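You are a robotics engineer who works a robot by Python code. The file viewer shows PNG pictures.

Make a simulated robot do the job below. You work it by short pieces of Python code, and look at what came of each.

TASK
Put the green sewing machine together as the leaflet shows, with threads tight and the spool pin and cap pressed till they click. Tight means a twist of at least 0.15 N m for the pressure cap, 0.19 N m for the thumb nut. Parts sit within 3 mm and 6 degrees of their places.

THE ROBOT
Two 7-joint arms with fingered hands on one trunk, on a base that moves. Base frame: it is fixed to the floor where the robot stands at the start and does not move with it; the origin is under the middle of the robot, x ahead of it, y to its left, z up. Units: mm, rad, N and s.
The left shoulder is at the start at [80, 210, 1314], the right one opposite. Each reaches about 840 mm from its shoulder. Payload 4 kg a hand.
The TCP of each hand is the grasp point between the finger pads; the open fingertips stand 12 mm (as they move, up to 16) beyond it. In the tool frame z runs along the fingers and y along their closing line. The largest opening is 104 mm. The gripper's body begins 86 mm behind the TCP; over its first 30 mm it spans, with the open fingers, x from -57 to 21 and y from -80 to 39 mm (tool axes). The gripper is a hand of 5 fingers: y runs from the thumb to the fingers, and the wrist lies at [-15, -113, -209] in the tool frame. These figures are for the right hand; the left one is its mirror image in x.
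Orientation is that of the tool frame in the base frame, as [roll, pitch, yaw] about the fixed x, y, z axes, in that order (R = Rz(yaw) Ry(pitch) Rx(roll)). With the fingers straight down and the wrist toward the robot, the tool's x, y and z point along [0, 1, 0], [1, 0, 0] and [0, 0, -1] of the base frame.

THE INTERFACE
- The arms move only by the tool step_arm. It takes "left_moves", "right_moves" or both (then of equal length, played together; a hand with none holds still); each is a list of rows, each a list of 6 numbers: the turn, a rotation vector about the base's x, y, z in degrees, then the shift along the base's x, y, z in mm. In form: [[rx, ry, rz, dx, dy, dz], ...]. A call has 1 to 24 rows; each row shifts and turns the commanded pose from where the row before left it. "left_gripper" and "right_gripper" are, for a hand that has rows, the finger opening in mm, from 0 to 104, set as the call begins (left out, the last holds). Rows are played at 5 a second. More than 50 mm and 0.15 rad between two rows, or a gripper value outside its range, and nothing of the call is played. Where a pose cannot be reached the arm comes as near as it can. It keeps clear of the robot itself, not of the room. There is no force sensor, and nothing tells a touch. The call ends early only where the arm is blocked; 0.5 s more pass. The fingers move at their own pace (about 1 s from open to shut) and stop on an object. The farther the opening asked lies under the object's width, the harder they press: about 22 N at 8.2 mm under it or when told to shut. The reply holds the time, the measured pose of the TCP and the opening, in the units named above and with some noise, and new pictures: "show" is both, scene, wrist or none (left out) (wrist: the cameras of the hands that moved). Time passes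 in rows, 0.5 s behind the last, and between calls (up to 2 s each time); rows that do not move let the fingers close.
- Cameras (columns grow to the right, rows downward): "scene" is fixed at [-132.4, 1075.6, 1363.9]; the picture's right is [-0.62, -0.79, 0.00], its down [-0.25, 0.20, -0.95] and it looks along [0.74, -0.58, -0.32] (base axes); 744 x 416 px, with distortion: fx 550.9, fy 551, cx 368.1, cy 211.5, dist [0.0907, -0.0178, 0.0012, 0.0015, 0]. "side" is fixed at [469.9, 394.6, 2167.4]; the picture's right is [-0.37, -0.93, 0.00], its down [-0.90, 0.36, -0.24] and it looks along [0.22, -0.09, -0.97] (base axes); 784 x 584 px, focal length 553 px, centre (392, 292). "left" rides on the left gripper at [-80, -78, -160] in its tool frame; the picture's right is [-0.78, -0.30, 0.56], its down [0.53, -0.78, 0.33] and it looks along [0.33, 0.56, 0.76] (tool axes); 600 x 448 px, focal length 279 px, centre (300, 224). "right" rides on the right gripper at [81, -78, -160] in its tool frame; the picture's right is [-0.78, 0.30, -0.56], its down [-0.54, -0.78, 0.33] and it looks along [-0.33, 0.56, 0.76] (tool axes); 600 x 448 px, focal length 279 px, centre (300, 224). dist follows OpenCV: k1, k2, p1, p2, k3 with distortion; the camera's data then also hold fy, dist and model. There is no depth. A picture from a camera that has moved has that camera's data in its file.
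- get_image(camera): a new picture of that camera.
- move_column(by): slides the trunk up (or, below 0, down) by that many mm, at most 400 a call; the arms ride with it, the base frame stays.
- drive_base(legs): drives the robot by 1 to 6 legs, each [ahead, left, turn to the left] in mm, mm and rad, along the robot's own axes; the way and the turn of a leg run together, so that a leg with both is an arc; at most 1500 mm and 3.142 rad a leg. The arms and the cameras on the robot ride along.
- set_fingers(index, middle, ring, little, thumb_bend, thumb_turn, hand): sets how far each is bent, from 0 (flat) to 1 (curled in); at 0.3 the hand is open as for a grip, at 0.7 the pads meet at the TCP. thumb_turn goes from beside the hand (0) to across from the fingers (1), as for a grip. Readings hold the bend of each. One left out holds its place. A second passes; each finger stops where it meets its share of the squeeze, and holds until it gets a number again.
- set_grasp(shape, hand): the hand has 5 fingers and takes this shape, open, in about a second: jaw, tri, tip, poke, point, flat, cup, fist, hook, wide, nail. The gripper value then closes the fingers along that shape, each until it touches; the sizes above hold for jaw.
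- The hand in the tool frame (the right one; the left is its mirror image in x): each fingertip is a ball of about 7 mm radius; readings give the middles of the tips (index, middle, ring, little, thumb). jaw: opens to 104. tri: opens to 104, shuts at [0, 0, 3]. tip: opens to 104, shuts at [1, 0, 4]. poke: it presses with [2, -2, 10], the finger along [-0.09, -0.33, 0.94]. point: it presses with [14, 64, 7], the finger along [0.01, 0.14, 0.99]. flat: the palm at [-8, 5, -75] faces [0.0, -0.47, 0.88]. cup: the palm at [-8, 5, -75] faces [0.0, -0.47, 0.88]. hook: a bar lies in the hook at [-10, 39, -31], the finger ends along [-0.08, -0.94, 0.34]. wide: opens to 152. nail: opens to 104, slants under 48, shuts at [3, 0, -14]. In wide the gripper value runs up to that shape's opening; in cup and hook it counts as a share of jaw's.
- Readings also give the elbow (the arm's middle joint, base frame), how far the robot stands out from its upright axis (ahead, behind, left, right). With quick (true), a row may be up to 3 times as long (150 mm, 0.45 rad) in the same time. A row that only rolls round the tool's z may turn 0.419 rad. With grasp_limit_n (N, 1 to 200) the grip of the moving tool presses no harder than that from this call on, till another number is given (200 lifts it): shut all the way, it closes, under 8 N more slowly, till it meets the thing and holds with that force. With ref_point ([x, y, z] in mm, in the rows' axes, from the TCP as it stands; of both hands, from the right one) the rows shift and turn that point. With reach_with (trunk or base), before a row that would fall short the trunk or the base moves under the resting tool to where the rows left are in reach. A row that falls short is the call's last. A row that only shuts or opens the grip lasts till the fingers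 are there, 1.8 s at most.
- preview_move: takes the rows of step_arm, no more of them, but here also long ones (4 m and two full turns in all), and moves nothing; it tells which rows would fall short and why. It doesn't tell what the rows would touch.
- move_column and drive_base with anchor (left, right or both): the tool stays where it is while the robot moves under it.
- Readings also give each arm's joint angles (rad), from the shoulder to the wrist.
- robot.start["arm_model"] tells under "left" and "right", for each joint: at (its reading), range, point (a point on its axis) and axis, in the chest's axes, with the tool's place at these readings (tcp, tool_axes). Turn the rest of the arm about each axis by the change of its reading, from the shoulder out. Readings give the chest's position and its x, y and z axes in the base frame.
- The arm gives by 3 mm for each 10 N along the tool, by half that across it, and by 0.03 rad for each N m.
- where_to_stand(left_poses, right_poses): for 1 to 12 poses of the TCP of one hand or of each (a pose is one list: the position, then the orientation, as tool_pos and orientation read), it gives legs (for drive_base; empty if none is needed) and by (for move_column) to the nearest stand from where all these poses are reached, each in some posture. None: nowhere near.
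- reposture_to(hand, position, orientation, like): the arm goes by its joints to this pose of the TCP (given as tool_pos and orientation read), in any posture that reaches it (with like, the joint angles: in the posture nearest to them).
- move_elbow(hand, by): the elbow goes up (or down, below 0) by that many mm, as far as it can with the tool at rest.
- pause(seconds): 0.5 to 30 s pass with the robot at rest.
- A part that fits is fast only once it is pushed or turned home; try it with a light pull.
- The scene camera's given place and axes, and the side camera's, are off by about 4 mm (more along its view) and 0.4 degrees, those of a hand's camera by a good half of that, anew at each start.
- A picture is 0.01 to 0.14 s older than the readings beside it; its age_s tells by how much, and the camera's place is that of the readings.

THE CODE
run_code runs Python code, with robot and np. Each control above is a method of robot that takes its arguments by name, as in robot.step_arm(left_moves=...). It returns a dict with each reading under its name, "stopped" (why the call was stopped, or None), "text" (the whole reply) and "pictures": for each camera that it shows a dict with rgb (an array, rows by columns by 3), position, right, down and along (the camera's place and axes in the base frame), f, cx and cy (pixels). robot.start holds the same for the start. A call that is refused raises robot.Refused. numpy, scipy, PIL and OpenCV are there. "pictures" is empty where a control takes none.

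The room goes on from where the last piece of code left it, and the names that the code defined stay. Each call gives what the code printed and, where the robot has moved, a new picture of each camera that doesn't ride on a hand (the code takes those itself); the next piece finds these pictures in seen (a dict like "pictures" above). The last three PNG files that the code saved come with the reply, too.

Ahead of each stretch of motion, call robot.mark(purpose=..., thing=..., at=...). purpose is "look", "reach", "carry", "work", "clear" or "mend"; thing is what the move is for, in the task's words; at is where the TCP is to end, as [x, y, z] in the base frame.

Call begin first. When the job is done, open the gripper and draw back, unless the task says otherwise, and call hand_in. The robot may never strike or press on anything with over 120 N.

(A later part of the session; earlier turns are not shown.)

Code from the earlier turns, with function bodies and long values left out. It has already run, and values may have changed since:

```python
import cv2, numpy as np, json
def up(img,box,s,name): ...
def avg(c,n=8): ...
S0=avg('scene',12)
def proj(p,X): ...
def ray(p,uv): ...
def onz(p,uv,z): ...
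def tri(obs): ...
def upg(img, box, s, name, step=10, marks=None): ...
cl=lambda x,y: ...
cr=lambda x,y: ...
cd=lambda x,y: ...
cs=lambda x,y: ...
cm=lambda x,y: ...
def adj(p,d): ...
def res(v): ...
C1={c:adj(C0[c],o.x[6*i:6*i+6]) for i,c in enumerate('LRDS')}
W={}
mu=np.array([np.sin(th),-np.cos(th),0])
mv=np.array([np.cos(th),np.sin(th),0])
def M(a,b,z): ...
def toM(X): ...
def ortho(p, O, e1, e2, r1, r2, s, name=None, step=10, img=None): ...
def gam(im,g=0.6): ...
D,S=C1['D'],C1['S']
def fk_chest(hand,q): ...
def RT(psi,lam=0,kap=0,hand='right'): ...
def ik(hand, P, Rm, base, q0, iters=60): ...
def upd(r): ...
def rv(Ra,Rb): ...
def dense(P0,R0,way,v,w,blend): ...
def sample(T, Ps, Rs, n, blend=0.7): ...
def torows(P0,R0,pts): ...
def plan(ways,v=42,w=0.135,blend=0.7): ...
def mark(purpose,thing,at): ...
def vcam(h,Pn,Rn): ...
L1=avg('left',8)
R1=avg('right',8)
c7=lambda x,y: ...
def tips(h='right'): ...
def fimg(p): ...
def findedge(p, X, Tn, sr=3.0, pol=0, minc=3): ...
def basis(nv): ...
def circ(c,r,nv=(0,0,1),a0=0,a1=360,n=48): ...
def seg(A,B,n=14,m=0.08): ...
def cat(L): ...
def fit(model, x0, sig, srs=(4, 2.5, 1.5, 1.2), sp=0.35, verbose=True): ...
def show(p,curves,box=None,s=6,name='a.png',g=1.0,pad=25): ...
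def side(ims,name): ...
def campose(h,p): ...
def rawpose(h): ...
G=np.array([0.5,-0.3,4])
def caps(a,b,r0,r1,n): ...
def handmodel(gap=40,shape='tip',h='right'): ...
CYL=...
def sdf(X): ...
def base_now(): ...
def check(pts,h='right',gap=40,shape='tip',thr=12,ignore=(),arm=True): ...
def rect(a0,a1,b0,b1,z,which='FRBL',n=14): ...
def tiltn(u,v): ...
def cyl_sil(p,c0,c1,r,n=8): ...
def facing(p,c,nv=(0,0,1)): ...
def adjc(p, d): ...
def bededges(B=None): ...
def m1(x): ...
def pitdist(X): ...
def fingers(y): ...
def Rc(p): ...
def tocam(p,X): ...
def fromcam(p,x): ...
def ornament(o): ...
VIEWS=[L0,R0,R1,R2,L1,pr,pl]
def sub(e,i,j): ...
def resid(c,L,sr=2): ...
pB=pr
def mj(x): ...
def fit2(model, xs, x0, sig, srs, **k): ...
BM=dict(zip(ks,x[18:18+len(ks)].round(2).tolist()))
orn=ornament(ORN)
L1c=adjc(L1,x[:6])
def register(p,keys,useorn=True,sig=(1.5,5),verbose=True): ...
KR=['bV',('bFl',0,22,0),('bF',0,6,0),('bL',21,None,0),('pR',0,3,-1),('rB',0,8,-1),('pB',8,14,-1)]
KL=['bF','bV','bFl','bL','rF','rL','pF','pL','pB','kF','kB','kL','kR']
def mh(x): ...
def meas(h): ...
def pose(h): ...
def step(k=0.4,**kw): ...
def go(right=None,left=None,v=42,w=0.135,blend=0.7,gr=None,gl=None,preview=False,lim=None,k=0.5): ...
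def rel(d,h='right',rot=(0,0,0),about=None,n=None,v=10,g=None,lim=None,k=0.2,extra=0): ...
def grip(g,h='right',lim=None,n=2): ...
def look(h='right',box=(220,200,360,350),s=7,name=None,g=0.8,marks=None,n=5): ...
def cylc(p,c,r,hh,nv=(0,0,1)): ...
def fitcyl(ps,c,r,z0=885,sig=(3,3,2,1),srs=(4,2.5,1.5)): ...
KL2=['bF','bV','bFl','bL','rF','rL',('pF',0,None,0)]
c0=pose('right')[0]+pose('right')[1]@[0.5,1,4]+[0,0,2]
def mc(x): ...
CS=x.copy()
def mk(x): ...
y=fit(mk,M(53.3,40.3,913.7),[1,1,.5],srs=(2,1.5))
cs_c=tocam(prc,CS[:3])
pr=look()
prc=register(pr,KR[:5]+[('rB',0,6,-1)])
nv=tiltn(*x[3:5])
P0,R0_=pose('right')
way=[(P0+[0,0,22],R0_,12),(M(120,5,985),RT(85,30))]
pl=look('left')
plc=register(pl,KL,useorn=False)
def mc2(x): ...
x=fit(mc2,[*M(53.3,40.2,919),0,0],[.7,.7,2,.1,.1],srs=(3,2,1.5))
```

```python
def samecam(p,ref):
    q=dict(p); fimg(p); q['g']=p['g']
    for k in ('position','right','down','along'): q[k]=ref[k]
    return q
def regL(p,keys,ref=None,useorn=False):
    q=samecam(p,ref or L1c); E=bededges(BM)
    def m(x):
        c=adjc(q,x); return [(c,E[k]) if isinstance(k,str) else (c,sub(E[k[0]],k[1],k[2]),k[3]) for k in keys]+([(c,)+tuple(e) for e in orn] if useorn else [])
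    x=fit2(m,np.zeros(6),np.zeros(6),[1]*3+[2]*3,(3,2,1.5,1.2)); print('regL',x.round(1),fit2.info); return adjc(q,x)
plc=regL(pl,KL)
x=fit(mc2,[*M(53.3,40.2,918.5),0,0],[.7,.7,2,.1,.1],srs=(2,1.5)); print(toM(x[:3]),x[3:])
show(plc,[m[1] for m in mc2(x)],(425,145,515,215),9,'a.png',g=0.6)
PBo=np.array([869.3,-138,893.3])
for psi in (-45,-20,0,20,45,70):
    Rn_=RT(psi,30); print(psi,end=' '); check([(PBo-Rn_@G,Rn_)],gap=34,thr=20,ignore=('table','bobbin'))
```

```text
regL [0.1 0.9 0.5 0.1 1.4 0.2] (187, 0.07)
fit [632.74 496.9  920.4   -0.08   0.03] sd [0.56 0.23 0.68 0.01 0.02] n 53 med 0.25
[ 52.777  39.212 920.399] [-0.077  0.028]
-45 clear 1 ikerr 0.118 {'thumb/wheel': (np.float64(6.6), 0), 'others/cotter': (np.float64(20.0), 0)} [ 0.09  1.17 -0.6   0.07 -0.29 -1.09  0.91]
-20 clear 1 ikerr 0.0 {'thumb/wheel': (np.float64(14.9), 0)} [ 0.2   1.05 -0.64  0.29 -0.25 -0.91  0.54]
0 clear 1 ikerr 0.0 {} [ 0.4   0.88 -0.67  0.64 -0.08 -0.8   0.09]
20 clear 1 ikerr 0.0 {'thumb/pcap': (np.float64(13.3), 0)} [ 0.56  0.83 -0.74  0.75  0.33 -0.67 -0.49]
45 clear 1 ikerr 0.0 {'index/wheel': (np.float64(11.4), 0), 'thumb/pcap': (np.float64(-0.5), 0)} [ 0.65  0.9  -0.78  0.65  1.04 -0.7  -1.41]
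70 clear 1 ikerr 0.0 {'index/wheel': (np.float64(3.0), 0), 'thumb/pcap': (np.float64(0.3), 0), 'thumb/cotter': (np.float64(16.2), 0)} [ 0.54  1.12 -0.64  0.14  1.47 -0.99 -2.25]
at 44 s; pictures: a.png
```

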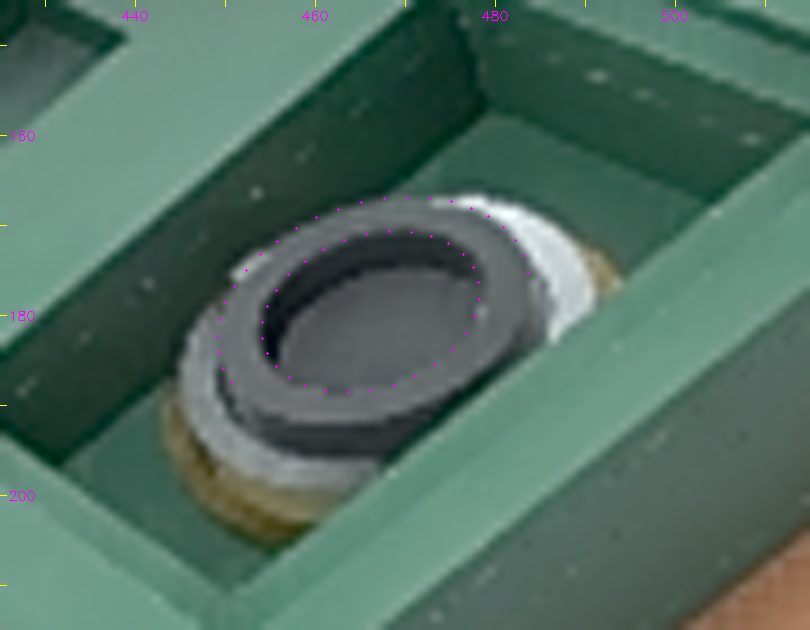

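```python
Rg=RT(3,30)
way=[(np.array([600,200,1020.]),RT(55,30)),(np.array([780,-60,1030.]),RT(12,30)),(PBo+[0,0,80]-Rg@G,Rg),(PBo+[0,0,32]-Rg@G,Rg,25)]
check(plan({'right':way})['right'],gap=34,thr=25,ignore=('table','bobbin')); go(right=way,preview=True)
mark('reach','bobbin',PBo-Rg@G); go(right=way,gr=33)
pr=look()
x=fitcyl([pr],[869.3,-138,895],10)
show(pr,cylc(pr,x[:3],x[3],x[2]-885)+[circ(W['pcap'],13),circ(W['cotter'],5),circ(W['hub'],13)],(130,150,360,420),5,'a.png',g=0.8);
```

```text
clear 20 ikerr 0.0 {} [ 0.44  0.87 -0.65  0.77 -0.02 -0.87 -0.04]
20 every row is in reach
right 
right n 20 at [ 868.7 -135.1  930.9] err [-0.8  1.3  1.9] [-0.26  0.11 -0.06] gap 31.4 q [ 0.44  0.87 -0.64  0.8  -0.03 -0.89 -0.04] elb [ 449.  -61. 1108.]
fit [ 867.01 -137.36  897.76    8.76] sd [0.11 0.16 0.22 0.09] n 56 med 0.33
at 49 s; pictures: scene, side, a.png
```

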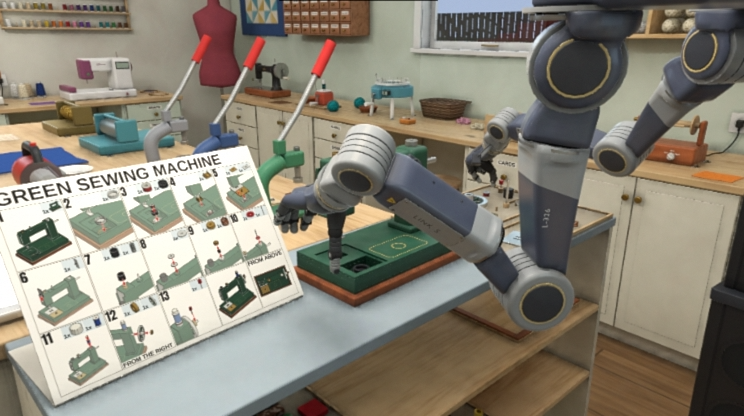

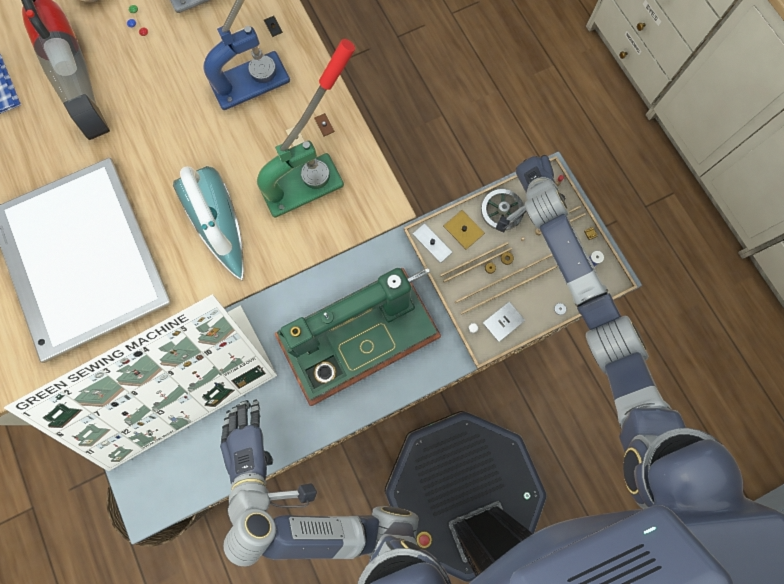

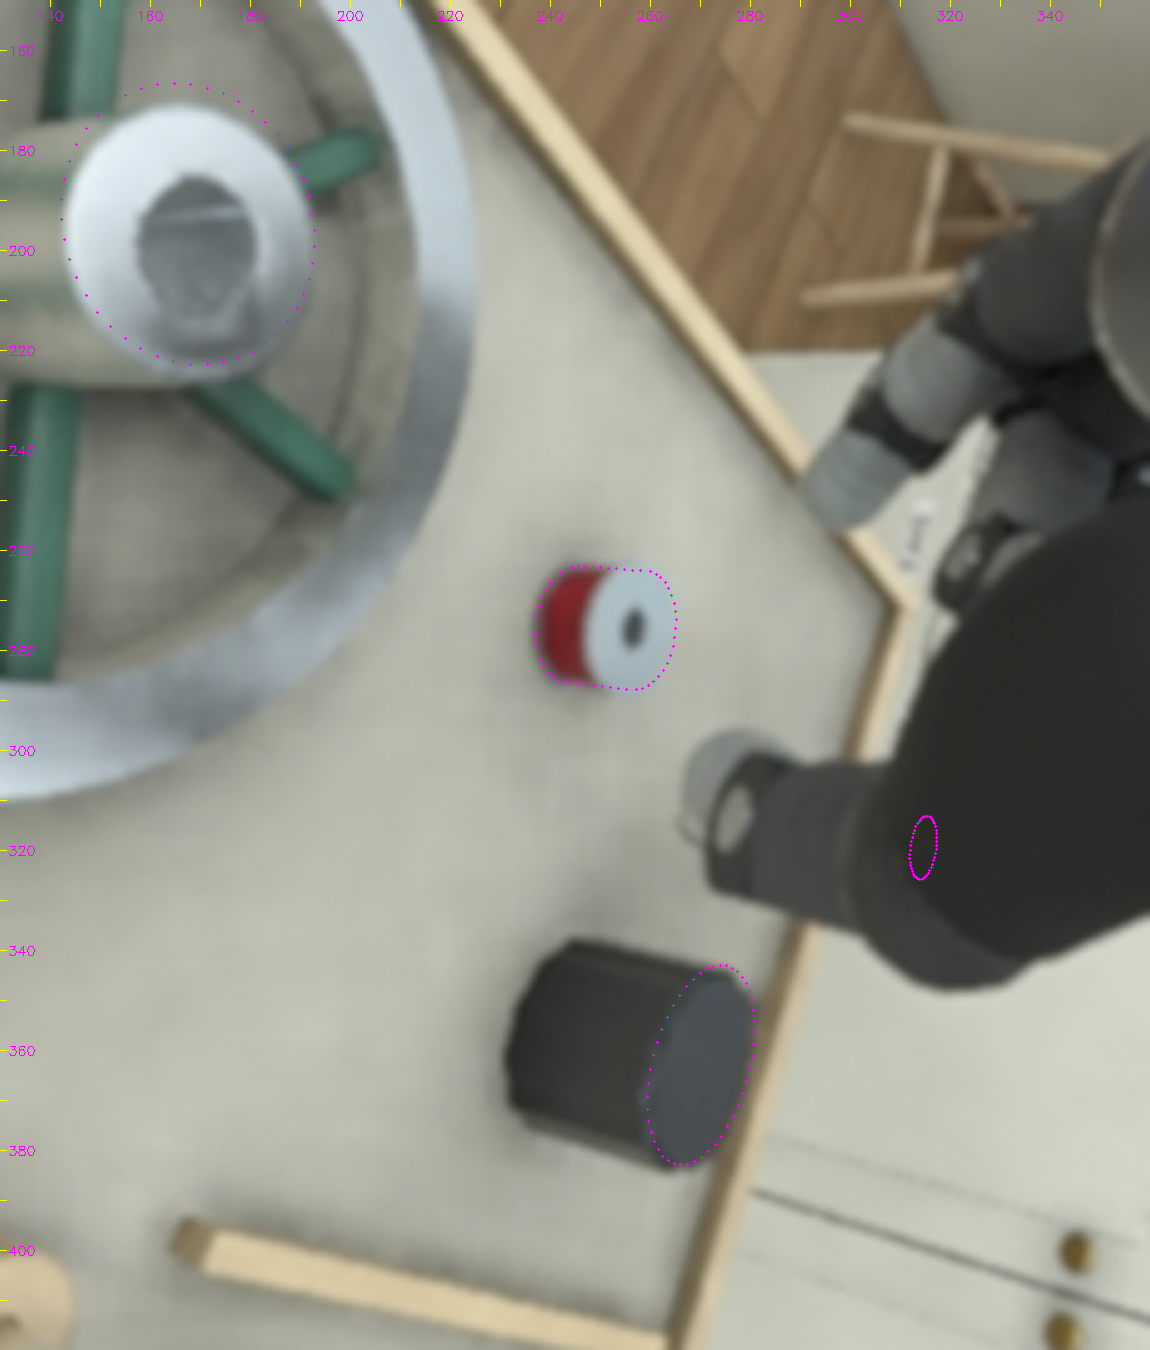

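```python
x=fit(lambda x:[(pr,circ(x[:3],x[3],n=36)),(pr,circ(x[:3],x[4],n=16))],[868,-138,895.5,9.6,2.8],[3,3,.3,1,.5],srs=(3,2,1.5))
PBo=np.array([x[0],x[1],893.4])
G=np.array([0.6,0.3,3.8])
go(right=[(PBo-Rg@G,Rg)],v=16)
grip(0,lim=6,n=4)
p1=look()
show(p1,[circ(x[:3],x[3])],(250,230,330,320),10,'a.png',g=0.7);
```

```text
fit [ 867.64 -138.49  895.5    10.03    2.62] sd [0.2  0.34 0.3  0.08 0.09] n 52 med 0.22
right n 4 at [ 866.9 -137.8  898.9] err [-0.4 -0.7  1.9] [-0.34  0.03 -0.14] gap 31.7 q [ 0.42  0.85 -0.64  0.71 -0.06 -0.8  -0.  ] elb [ 444.  -55. 1105.]
gap 14.3 tips [-0.3, 14.1, 4.8] [-0.3, -16.5, 2.6] dev [0.3 0.6 2.2]
at 52 s; pictures: scene, side, a.png
```

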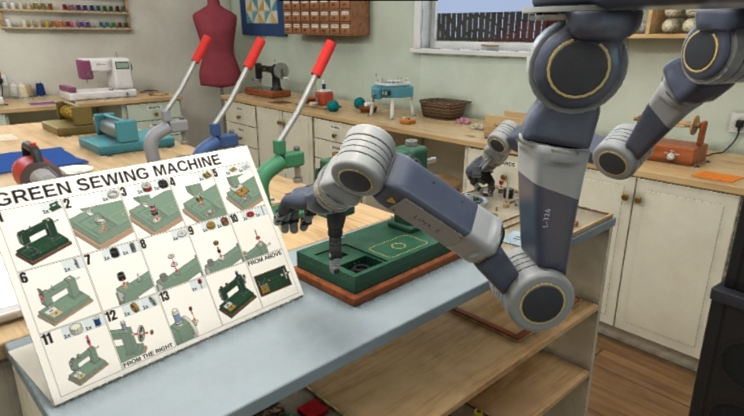

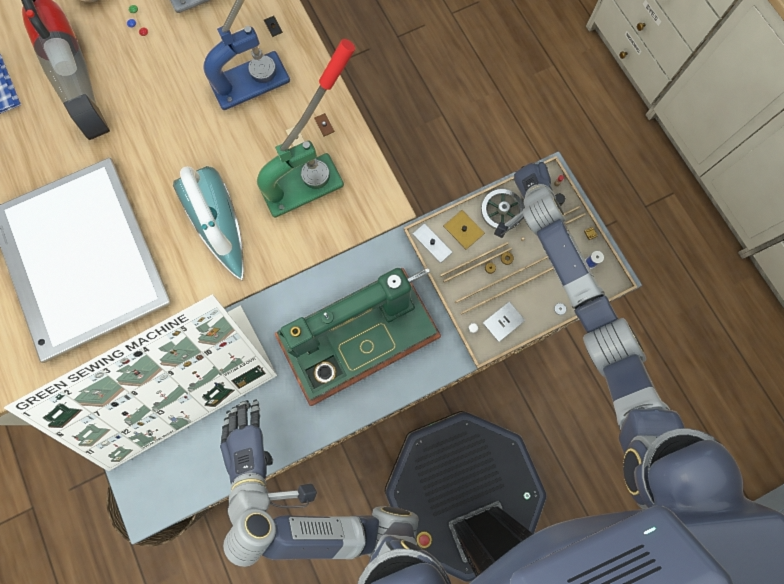

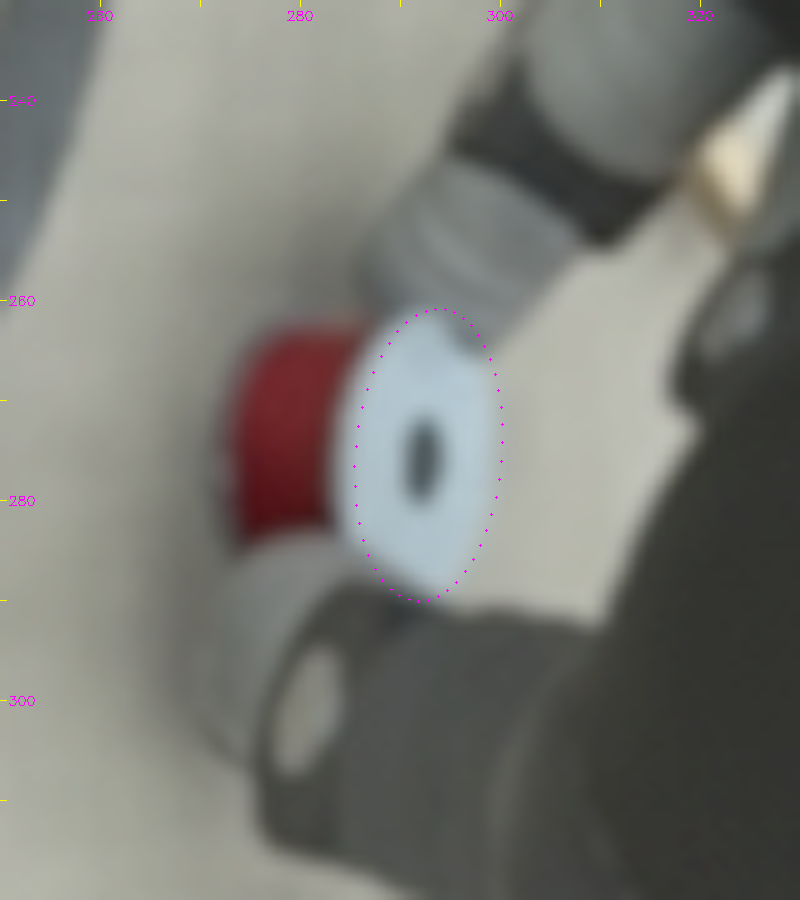

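```python
CYL.pop('bobbin'); P0,R0_=pose('right'); Rp=RT(90,30)
way=[(P0+[0,0,70],Rg,30),(np.array([780,-60,1030.]),RT(12,30)),(np.array([600,200,1010.]),RT(55,30)),(M(75,10,968),Rp),(M(53.3,39.8,934)-Rp@G,Rp,16)]
check(plan({'right':way})['right'],gap=20,thr=10,ignore=('table','bed'))
mark('carry','bobbin',way[-1][0]); go(right=way)
pr=look(); pl=look('left')
prc=register(pr,KR[:5]+[('rB',0,4,-1)]); plc=regL(pl,KL2)
c0=fromcam(prc,tocam(p1,x[:3]))
cur=[circ(c0,10),circ(c0-[0,0,10.5],10),circ(M(53.3,40,919.3),15.35),circ(M(53.3,40,919.3),10.7)]
side([show(prc,cur,(235,230,325,320),8,None,g=0.6),show(plc,cur,(430,145,510,215),10,None,g=0.6)],'a.png')
```

```text
clear 24 ikerr 0.0 {} [-0.32  0.79 -1.05  1.16  0.41 -0.84 -0.4 ]
right n 24 at [632.  497.7 939.1] err [-0.   1.5  1.5] [-0.01 -0.07 -0.13] gap 14.0 q [-0.33  0.8  -1.05  1.16  0.4  -0.85 -0.4 ] elb [ 459.   94. 1099.]
reg [-0.8  0.2  0.7  2.8 -2.3  0.8] (99, 0.18)
regL [-0.1  0.6  0.4  0.6  0.5  0.7] (116, 0.11)
at 57 s; pictures: scene, side, a.png
```

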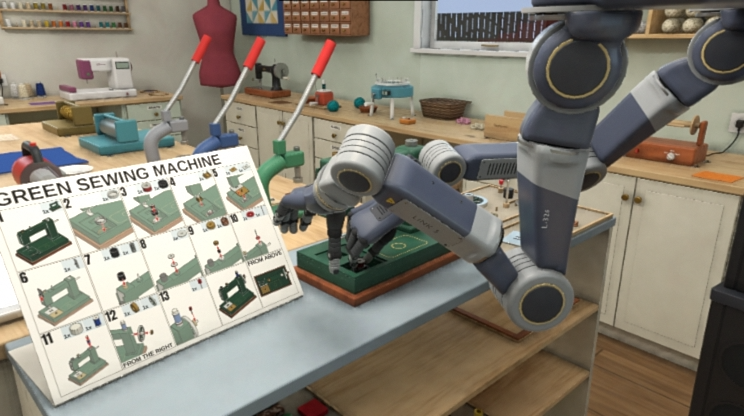

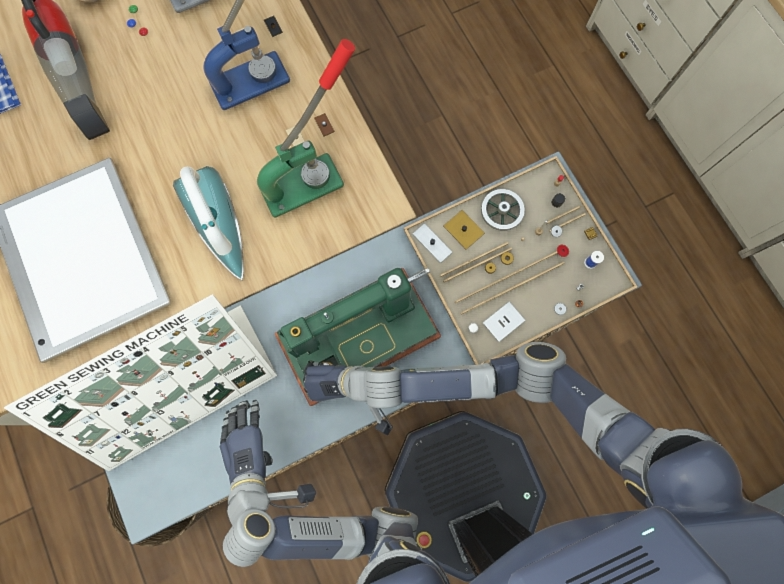

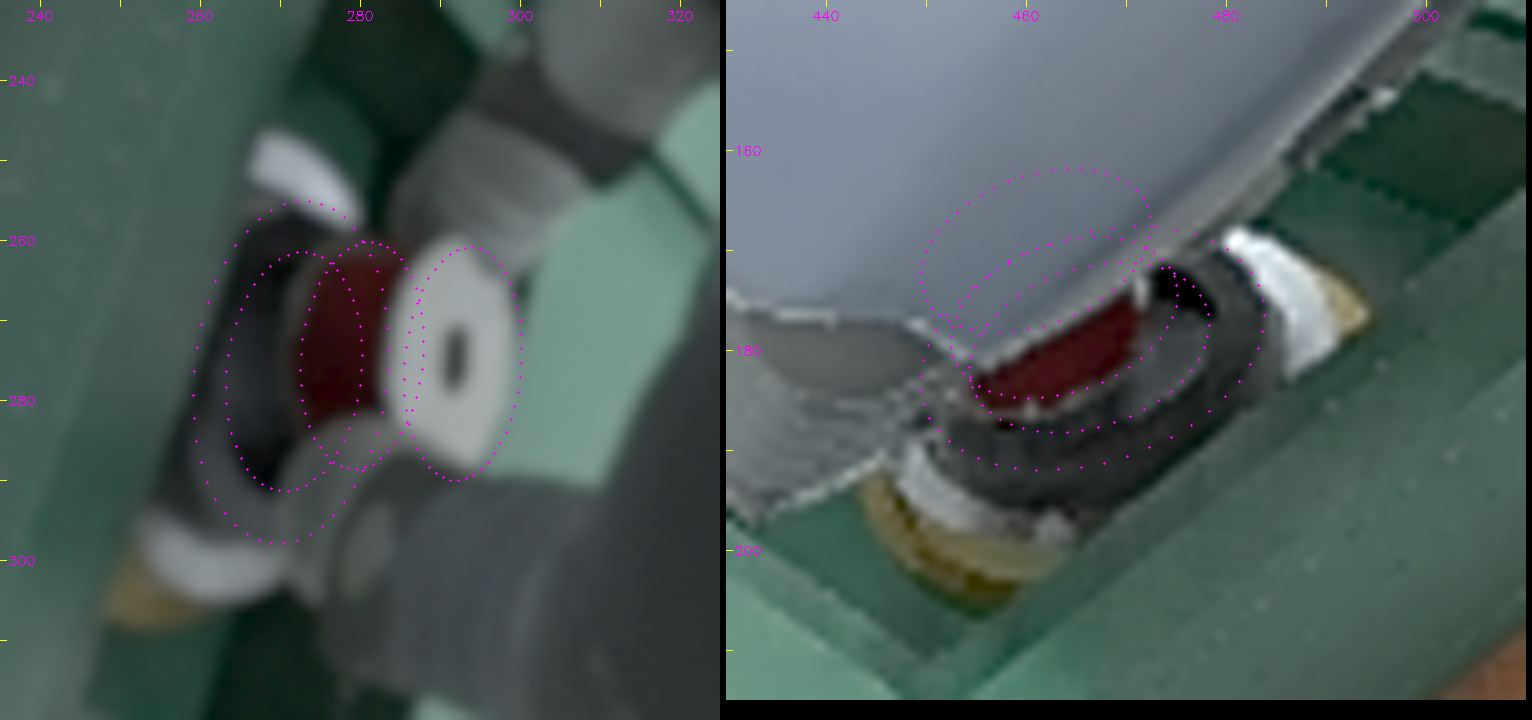

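```python
def mb(x):
    nv=tiltn(x[3],x[4]); c=x[:3]; fr=facing(prc,c); fl=facing(plc,c); hh=x[5]
    return [(prc,circ(c,9.9,nv,fr+130,fr+225,12),1),(prc,circ(c,2.6,nv,n=16),-1),(prc,circ(c-1.3*nv,9.9,nv,fr-70,fr+50,14),1),(prc,circ(c-hh*nv,9.9,nv,fr-70,fr+40,14),1),(plc,circ(c-hh*nv,9.9,nv,fl-50,fl+85,20),1)]
x=fit(mb,[*(c0+[0,0,-1]),0,0,10.5],[2,2,2,.1,.1,.4],srs=(2.5,1.5,1.2)); BO=x.copy(); nv=tiltn(*x[3:5])
print('top',toM(x[:3]),'bottom',toM(x[:3]-x[5]*nv),nv@mu,nv@mv)
def mk(x):
    fr=facing(prc,x); fl=facing(plc,x)
    return [(prc,circ(x,10.7,a0=fr-60,a1=fr+90,n=18),-1),(prc,circ(x,15.35,a0=fr+55,a1=fr+90,n=6),-1),(plc,circ(x,10.7,a0=fl+30,a1=fl+150,n=14)),(plc,circ(x,15.35,a0=fl+100,a1=fl+145,n=8),-1)]
y=fit(mk,M(53.3,40,919.3),[1,1,1],srs=(2,1.5)); print(toM(y))
side([show(prc,[m[1] for m in mb(x)[:4]]+[m[1] for m in mk(y)[:2]],(245,245,315,310),11,None,g=0.5),show(plc,[m[1] for m in mb(x)[4:]]+[m[1] for m in mk(y)[2:]],(440,155,500,205),13,None,g=0.5)],'a.png')
```

```text
fit [633.71 499.21 935.27   0.03  -0.    12.26] sd [0.34 0.18 0.23 0.01 0.01 0.13] n 63 med 0.22
top [ 50.59   40.445 935.268] bottom [ 50.518  40.141 923.01 ] 0.005865479968384961 0.02482257101079503
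fit [633.47 495.89 919.  ] sd [0.18 0.07 0.17] n 33 med 0.28
[ 53.861  39.82  919.002]
at 57 s; pictures: a.png
```

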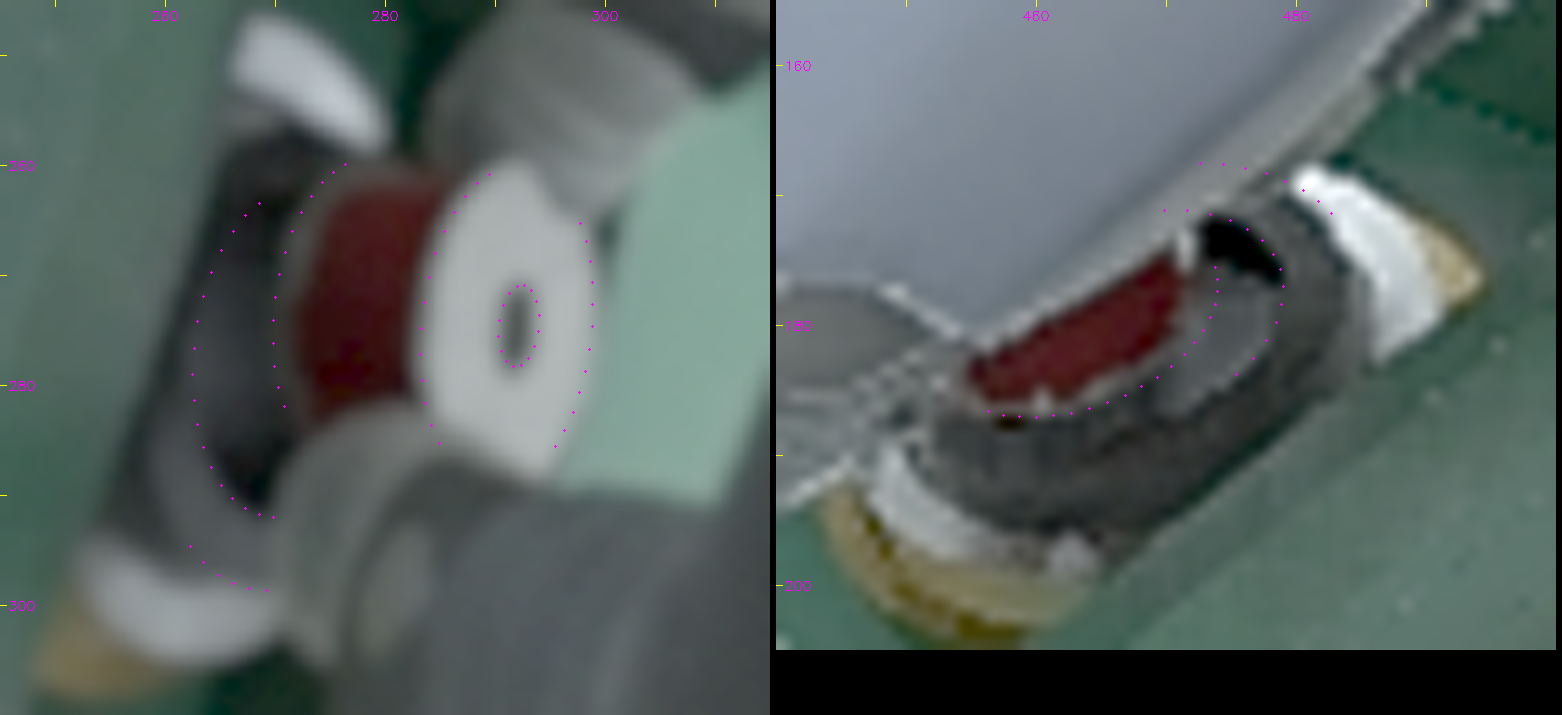

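```python
bo_c=tocam(prc,BO[:3])
mark('carry','bobbin',M(53.5,40,930))
rel(3.1*mu-0.3*mv+[0,0,-2.5],n=1)
pr=look(); pl=look('left')
prc=register(pr,KR[:5]+[('rB',0,4,-1)]); plc=regL(pl,KL2)
x=fit(mb,[*fromcam(prc,bo_c),*BO[3:]],[1,1,1,.02,.02,.1],srs=(2,1.5,1.2)); nv=tiltn(*x[3:5])
print('pred',toM(fromcam(prc,bo_c)),'top',toM(x[:3]),'bottom',toM(x[:3]-x[5]*nv))
cur=[circ(y,10.7),circ(x[:3]-x[5]*nv,9.9,nv)]
side([show(prc,cur,(245,245,315,310),11,None,g=0.5),show(plc,cur,(440,155,500,205),13,None,g=0.5)],'a.png')
```

```text
est [632.  493.9 935.8] dev [-0.2  0.7 -0.1] [-0.03 -0.01  0.07] gap 14.1
reg [-0.6  0.5 -0.5  3.1 -2.9 -0. ] (103, 0.18)
regL [-0.2  0.9  0.1  0.1  0.1 -0.4] (119, 0.12)
fit [634.44 496.8  931.66  -0.02  -0.01  12.3 ] sd [0.18 0.11 0.14 0.01 0.01 0.08] n 72 med 0.22
pred [ 53.302  40.46  931.606] top [ 53.075  40.89  931.665] bottom [ 52.933  41.199 919.371]
at 58 s; pictures: scene, side, a.png
```

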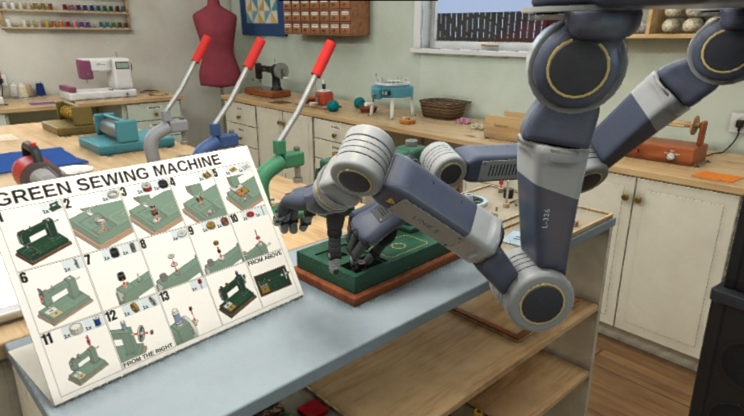

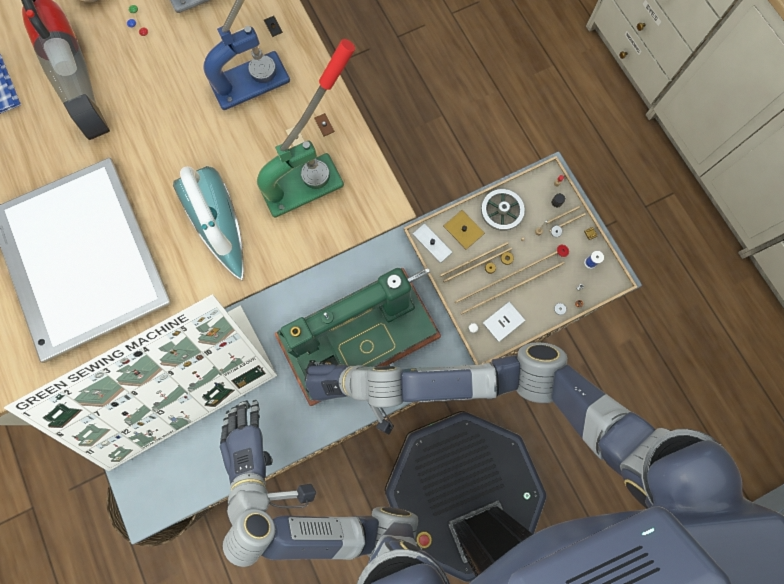

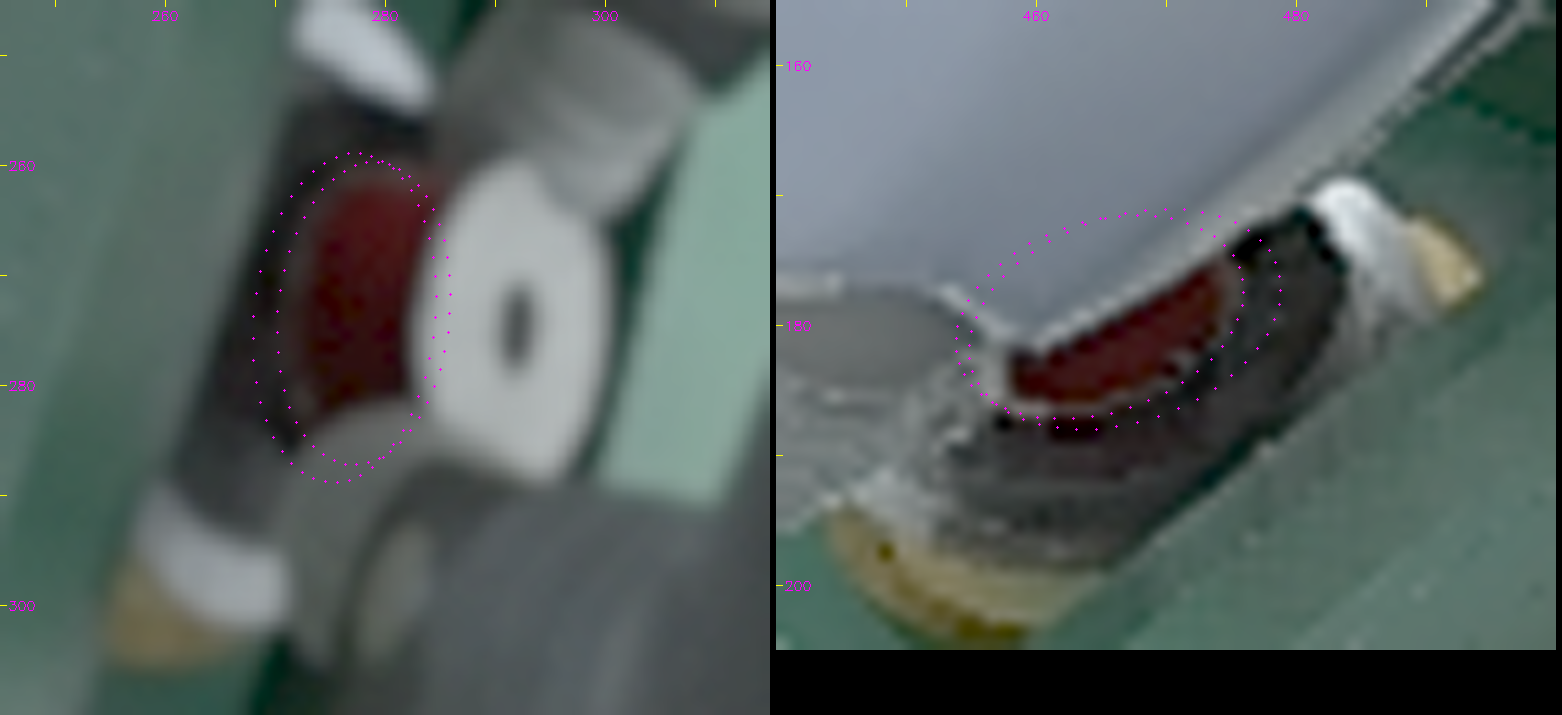

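```python
rel(0.5*mu-0.8*mv+[0,0,-2.5],n=2,k=0)
mark('clear','bobbin',pose('right')[0])
grip(27,n=2)
P0,R0_=pose('right')
way=[(P0+[0,0,20],R0_,12),(M(120,5,985),RT(85,30))]
mark('clear','bobbin',way[-1][0]); go(right=way)
pl=look('left'); plc=regL(pl,KL); pr=look(); prc=register(pr,KR[:5])
def mb2(x):
    nv=tiltn(x[3],x[4]); c=x[:3]
    return [(p,circ(c,9.9,nv,facing(p,c)+90,facing(p,c)+270,18),1) for p in (plc,prc)]+[(p,circ(c,2.6,nv,n=12),-1) for p in (plc,prc)]
x=fit(mb2,[*M(53.5,40,925.5),0,0],[1,1,2,.1,.1],srs=(3,2,1.5)); print(toM(x[:3]),x[3:])
cur=[circ(x[:3],9.9,tiltn(*x[3:]))]
side([show(plc,cur,(425,145,515,215),9,None,g=0.6),show(prc,cur,None,9,None,g=0.6)],'a.png')
```

```text
est [631.3 493.4 933.3] dev [-0.7  0.7  0.4] [ 0.06 -0.05 -0.04] gap 14.1
gap 26.9 tips [-0.2, 20.7, 4.7] [-0.2, -22.2, 3.0] dev [-0.8  0.3 -0.2]
right n 5 at [607.1 425.9 982.3] err [ 0.4 -0.2 -2.7] [0.24 0.16 0.16] gap 26.9 q [-0.11  0.65 -1.07  1.56  0.3  -1.1  -0.37] elb [ 430.   41. 1071.]
regL [ 0.1  0.9  0.3 -0.2  1.  -0.2] (187, 0.07)
reg [-1.  -1.5  0.2  0.8 -0.1 -0.6] (176, 0.29)
fit [632.9  496.4  924.89  -0.1   -0.06] sd [0.16 0.1  0.16 0.02 0.02] n 60 med 0.19
[ 53.289  39.306 924.892] [-0.095 -0.061]
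at 62 s; pictures: scene, side, a.png
```

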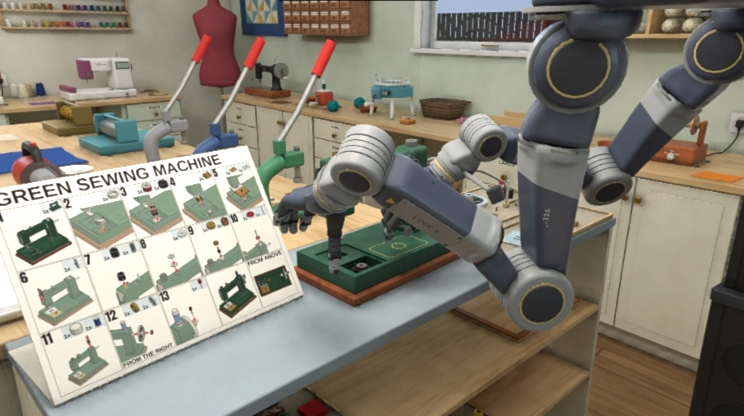

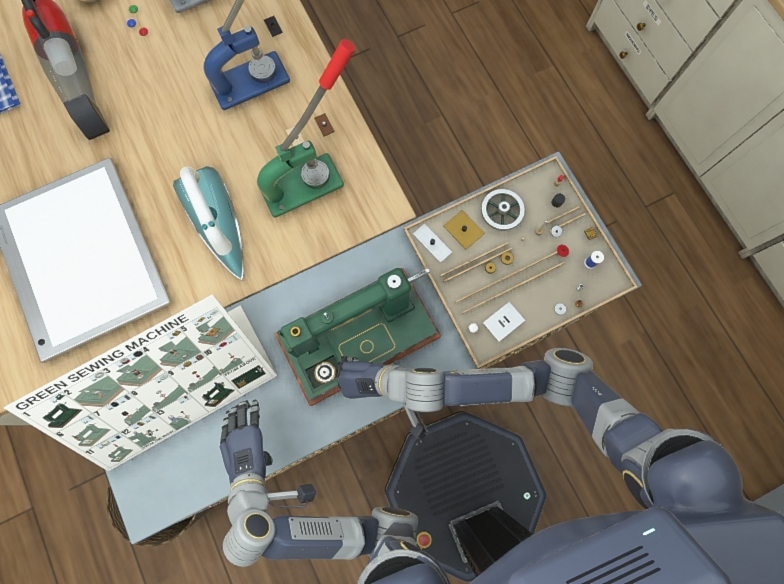

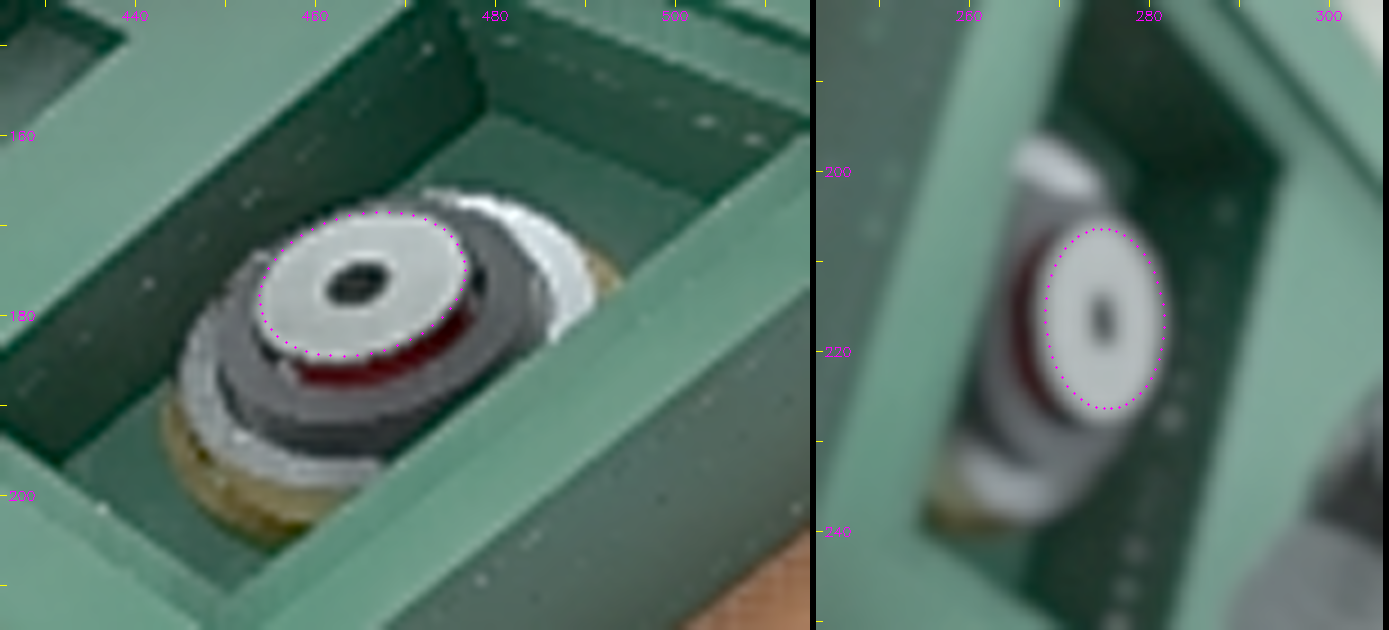

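```python
ey=np.array([0,-1,0.]); ex=np.array([1,0,0.])
ims=[]
for p in [C1['D'],C1['R'],R1]+[v for v in VIEWS[7:] if v.get('hand')=='right']:
    u=proj(p,W['dog'])[0]; d=(W['dog']-p['position'])@p['along']
    if d>0 and 20<u[0]<p['rgb'].shape[1]-20 and 20<u[1]<p['rgb'].shape[0]-20:
        ims.append(ortho(p,np.array([0,0,891.]),ey,ex,(190,240),(690,740),7,img=gam(p['rgb'],0.8)))
print(len(ims)); side(ims[:5],'a.png')
i1=upg(S0['rgb'],(532,188,564,212),20,None,0); i2=upg(L1['rgb'],(160,125,205,200),10,None,0); i3=upg(S0['rgb'],(180,168,215,215),16,None,0)
side([i1,i2,i3],'b.png')
```

```text
5
at 62 s; pictures: a.png, b.png
```

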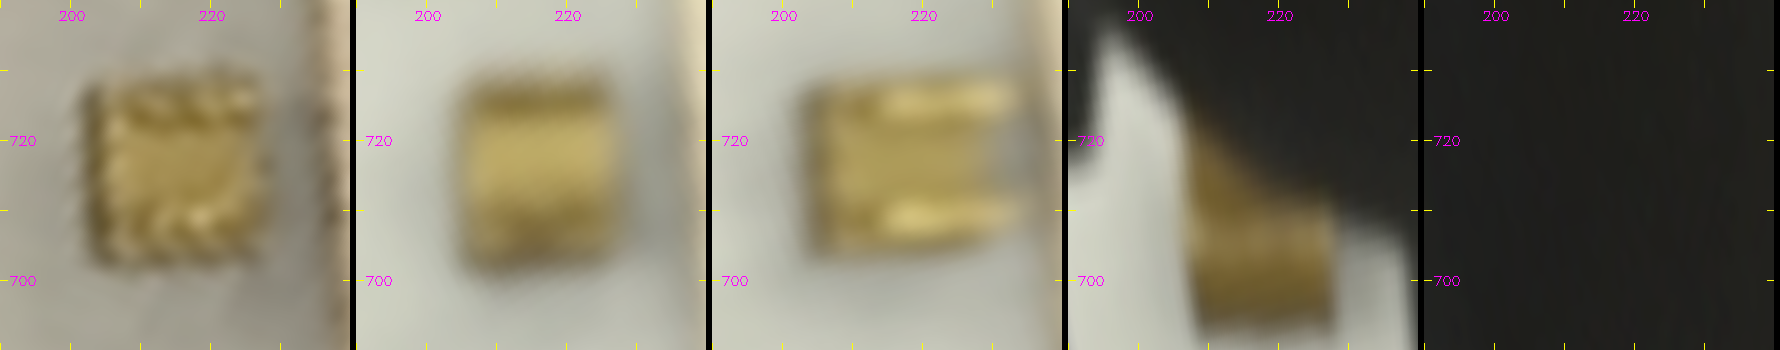

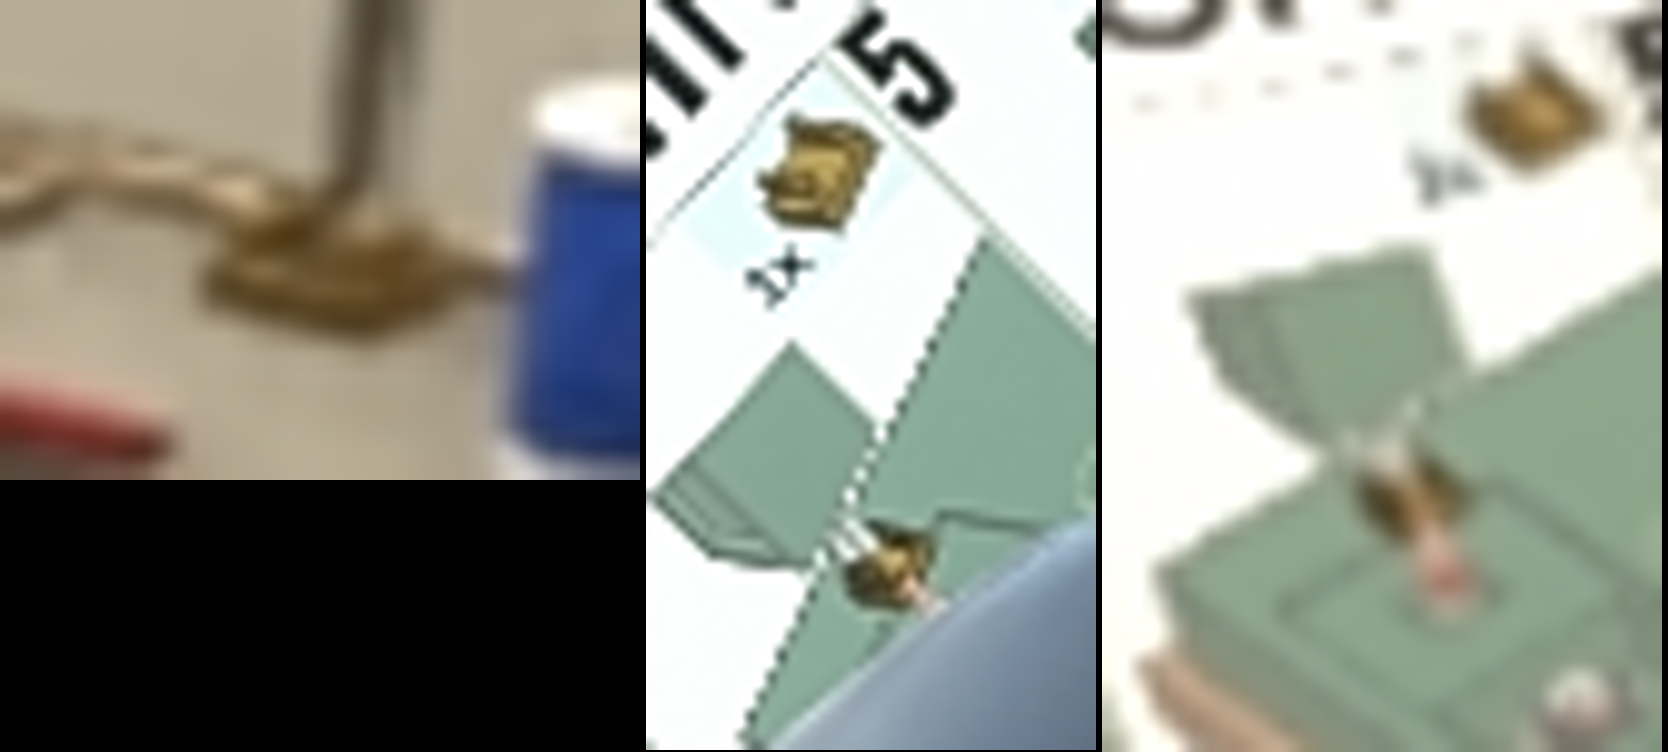

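```python
PD=np.array([716.3,-215,893.]); KB=(BM['kb0']+BM['kb1'])/2
for lam in (10,20,25,30,35,40,50,60):
    Rn_=RT(4,lam); print('pick',lam,end=' '); check([(PD-Rn_@G,Rn_)],gap=33,thr=15,ignore=('table','dog'),arm=False)
    Rn_=RT(96.75,lam); print('  put',lam,end=' '); check([(M(53,KB,z)-Rn_@G,Rn_) for z in (940,934)],gap=24,thr=15,ignore=('bed',),arm=False)
print(toM(onz(L1c,c7(421,337),964)),toM(onz(L1c,c7(421,337),967)))
pv=[v for v in VIEWS if v.get('hand')=='right']
pp=register(pB,KR)
print(tri([(L1c,c7(318,288)),(S,(290+335/8,140+762/8))]))
side([upg(gam(pp['rgb'],.7),(330,310,440,400),8,None),upg(gam(L1c['rgb'],.7),(380,95,440,150),12,None)],'a.png')
```

```text
pick 10 clear 1 ikerr 0 {'thumb/spool': (np.float64(4.6), 0)} [-0.11  0.65 -1.07  1.56  0.3  -1.1  -0.37]
  put 10 clear 2 ikerr 0 {'index/head': (np.float64(-9.7), 0), 'index/foot': (np.float64(12.9), 1), 'thumb/head': (np.float64(-3.6), 1), 'thumb/foot': (np.float64(14.0), 0), 'thumb/arm': (np.float64(7.4), 0), 'others/head': (np.float64(-14.3), 1), 'others/foot': (np.float64(-13.3), 0), 'palm/head': (np.float64(-38.5), 0), 'palm/foot': (np.float64(-5.7), 1), 'palm/arm': (np.float64(-26.4), 0), 'wrist/head': (np.float64(-5.7), 0), 'wrist/arm': (np.float64(-50.7), 0), 'wrist/stud': (np.float64(-26.7), 0)} [-0.11  0.65 -1.07  1.56  0.3  -1.1  -0.37]
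pick 20 clear 1 ikerr 0 {'thumb/spool': (np.float64(-1.4), 0)} [-0.11  0.65 -1.07  1.56  0.3  -1.1  -0.37]
  put 20 clear 2 ikerr 0 {'index/head': (np.float64(2.9), 0), 'thumb/head': (np.float64(2.4), 0), 'thumb/foot': (np.float64(14.4), 0), 'others/head': (np.float64(-14.3), 1), 'others/foot': (np.float64(-13.3), 0), 'palm/head': (np.float64(-36.8), 1), 'palm/foot': (np.float64(-6.2), 1), 'palm/arm': (np.float64(-26.1), 0), 'wrist/head': (np.float64(-4.0), 1), 'wrist/arm': (np.float64(-26.1), 0), 'wrist/stud': (np.float64(-0.5), 0)} [-0.11  0.65 -1.07  1.56  0.3  -1.1  -0.37]
pick 25 clear 1 ikerr 0 {'thumb/spool': (np.float64(-4.3), 0)} [-0.11  0.65 -1.07  1.56  0.3  -1.1  -0.37]
  put 25 clear 2 ikerr 0 {'index/head': (np.float64(9.3), 0), 'thumb/head': (np.float64(6.2), 0), 'thumb/foot': (np.float64(14.6), 0), 'others/head': (np.float64(-14.3), 0), 'others/foot': (np.float64(-13.3), 0), 'palm/head': (np.float64(-38.7), 1), 'palm/foot': (np.float64(-3.4), 1), 'palm/arm': (np.float64(-20.7), 0), 'wrist/head': (np.float64(1.2), 0), 'wrist/arm': (np.float64(-14.1), 1), 'wrist/stud': (np.float64(13.6), 0)} [-0.11  0.65 -1.07  1.56  0.3  -1.1  -0.37]
pick 30 clear 1 ikerr 0 {'thumb/spool': (np.float64(-7.3), 0)} [-0.11  0.65 -1.07  1.56  0.3  -1.1  -0.37]
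  put 30 clear 2 ikerr 0 {'thumb/head': (np.float64(10.9), 0), 'thumb/foot': (np.float64(14.8), 0), 'others/head': (np.float64(-14.3), 1), 'others/foot': (np.float64(-13.3), 0), 'palm/head': (np.float64(-30.3), 0), 'palm/foot': (np.float64(0.3), 1), 'palm/arm': (np.float64(-10.1), 0), 'wrist/head': (np.float64(8.6), 0), 'wrist/arm': (np.float64(-2.5), 1)} [-0.11  0.65 -1.07  1.56  0.3  -1.1  -0.37]
pick 35 clear 1 ikerr 0 {'thumb/spool': (np.float64(-10.0), 0)} [-0.11  0.65 -1.07  1.56  0.3  -1.1  -0.37]
  put 35 clear 2 ikerr 0 {'others/head': (np.float64(-14.3), 0), 'others/foot': (np.float64(-13.3), 0), 'palm/head': (np.float64(-26.3), 1), 'palm/foot': (np.float64(-0.1), 1), 'palm/arm': (np.float64(-1.5), 0), 'wrist/arm': (np.float64(8.6), 0)} [-0.11  0.65 -1.07  1.56  0.3  -1.1  -0.37]
pick 40 clear 1 ikerr 0 {'thumb/spool': (np.float64(-11.2), 0)} [-0.11  0.65 -1.07  1.56  0.3  -1.1  -0.37]
  put 40 clear 2 ikerr 0 {'others/head': (np.float64(-14.3), 0), 'others/foot': (np.float64(-13.3), 1), 'palm/head': (np.float64(-20.8), 0), 'palm/foot': (np.float64(0.8), 1), 'palm/arm': (np.float64(8.2), 0)} [-0.11  0.65 -1.07  1.56  0.3  -1.1  -0.37]
pick 50 clear 1 ikerr 0 {'thumb/spool': (np.float64(-8.2), 0)} [-0.11  0.65 -1.07  1.56  0.3  -1.1  -0.37]
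  put 50 clear 2 ikerr 0 {'others/head': (np.float64(-13.5), 1), 'others/foot': (np.float64(-13.3), 1), 'palm/head': (np.float64(-6.1), 0), 'palm/foot': (np.float64(9.6), 1)} [-0.11  0.65 -1.07  1.56  0.3  -1.1  -0.37]
pick 60 clear 1 ikerr 0 {'thumb/spool': (np.float64(-5.9), 0)} [-0.11  0.65 -1.07  1.56  0.3  -1.1  -0.37]
  put 60 clear 2 ikerr 0 {'others/head': (np.float64(-6.8), 0), 'others/foot': (np.float64(-9.6), 1), 'palm/head': (np.float64(7.7), 1)} [-0.11  0.65 -1.07  1.56  0.3  -1.1  -0.37]
[ 45.913  94.367 964.   ] [ 44.507  90.675 967.   ]
reg [ 0.9 -3.4 -1.5  7.5 -0.9  2.2] (122, 0.12)
(array([705.689, 515.079, 968.971]), [[0.6, 0.3], [-0.3, -0.3]])
at 62 s; pictures: a.png
```

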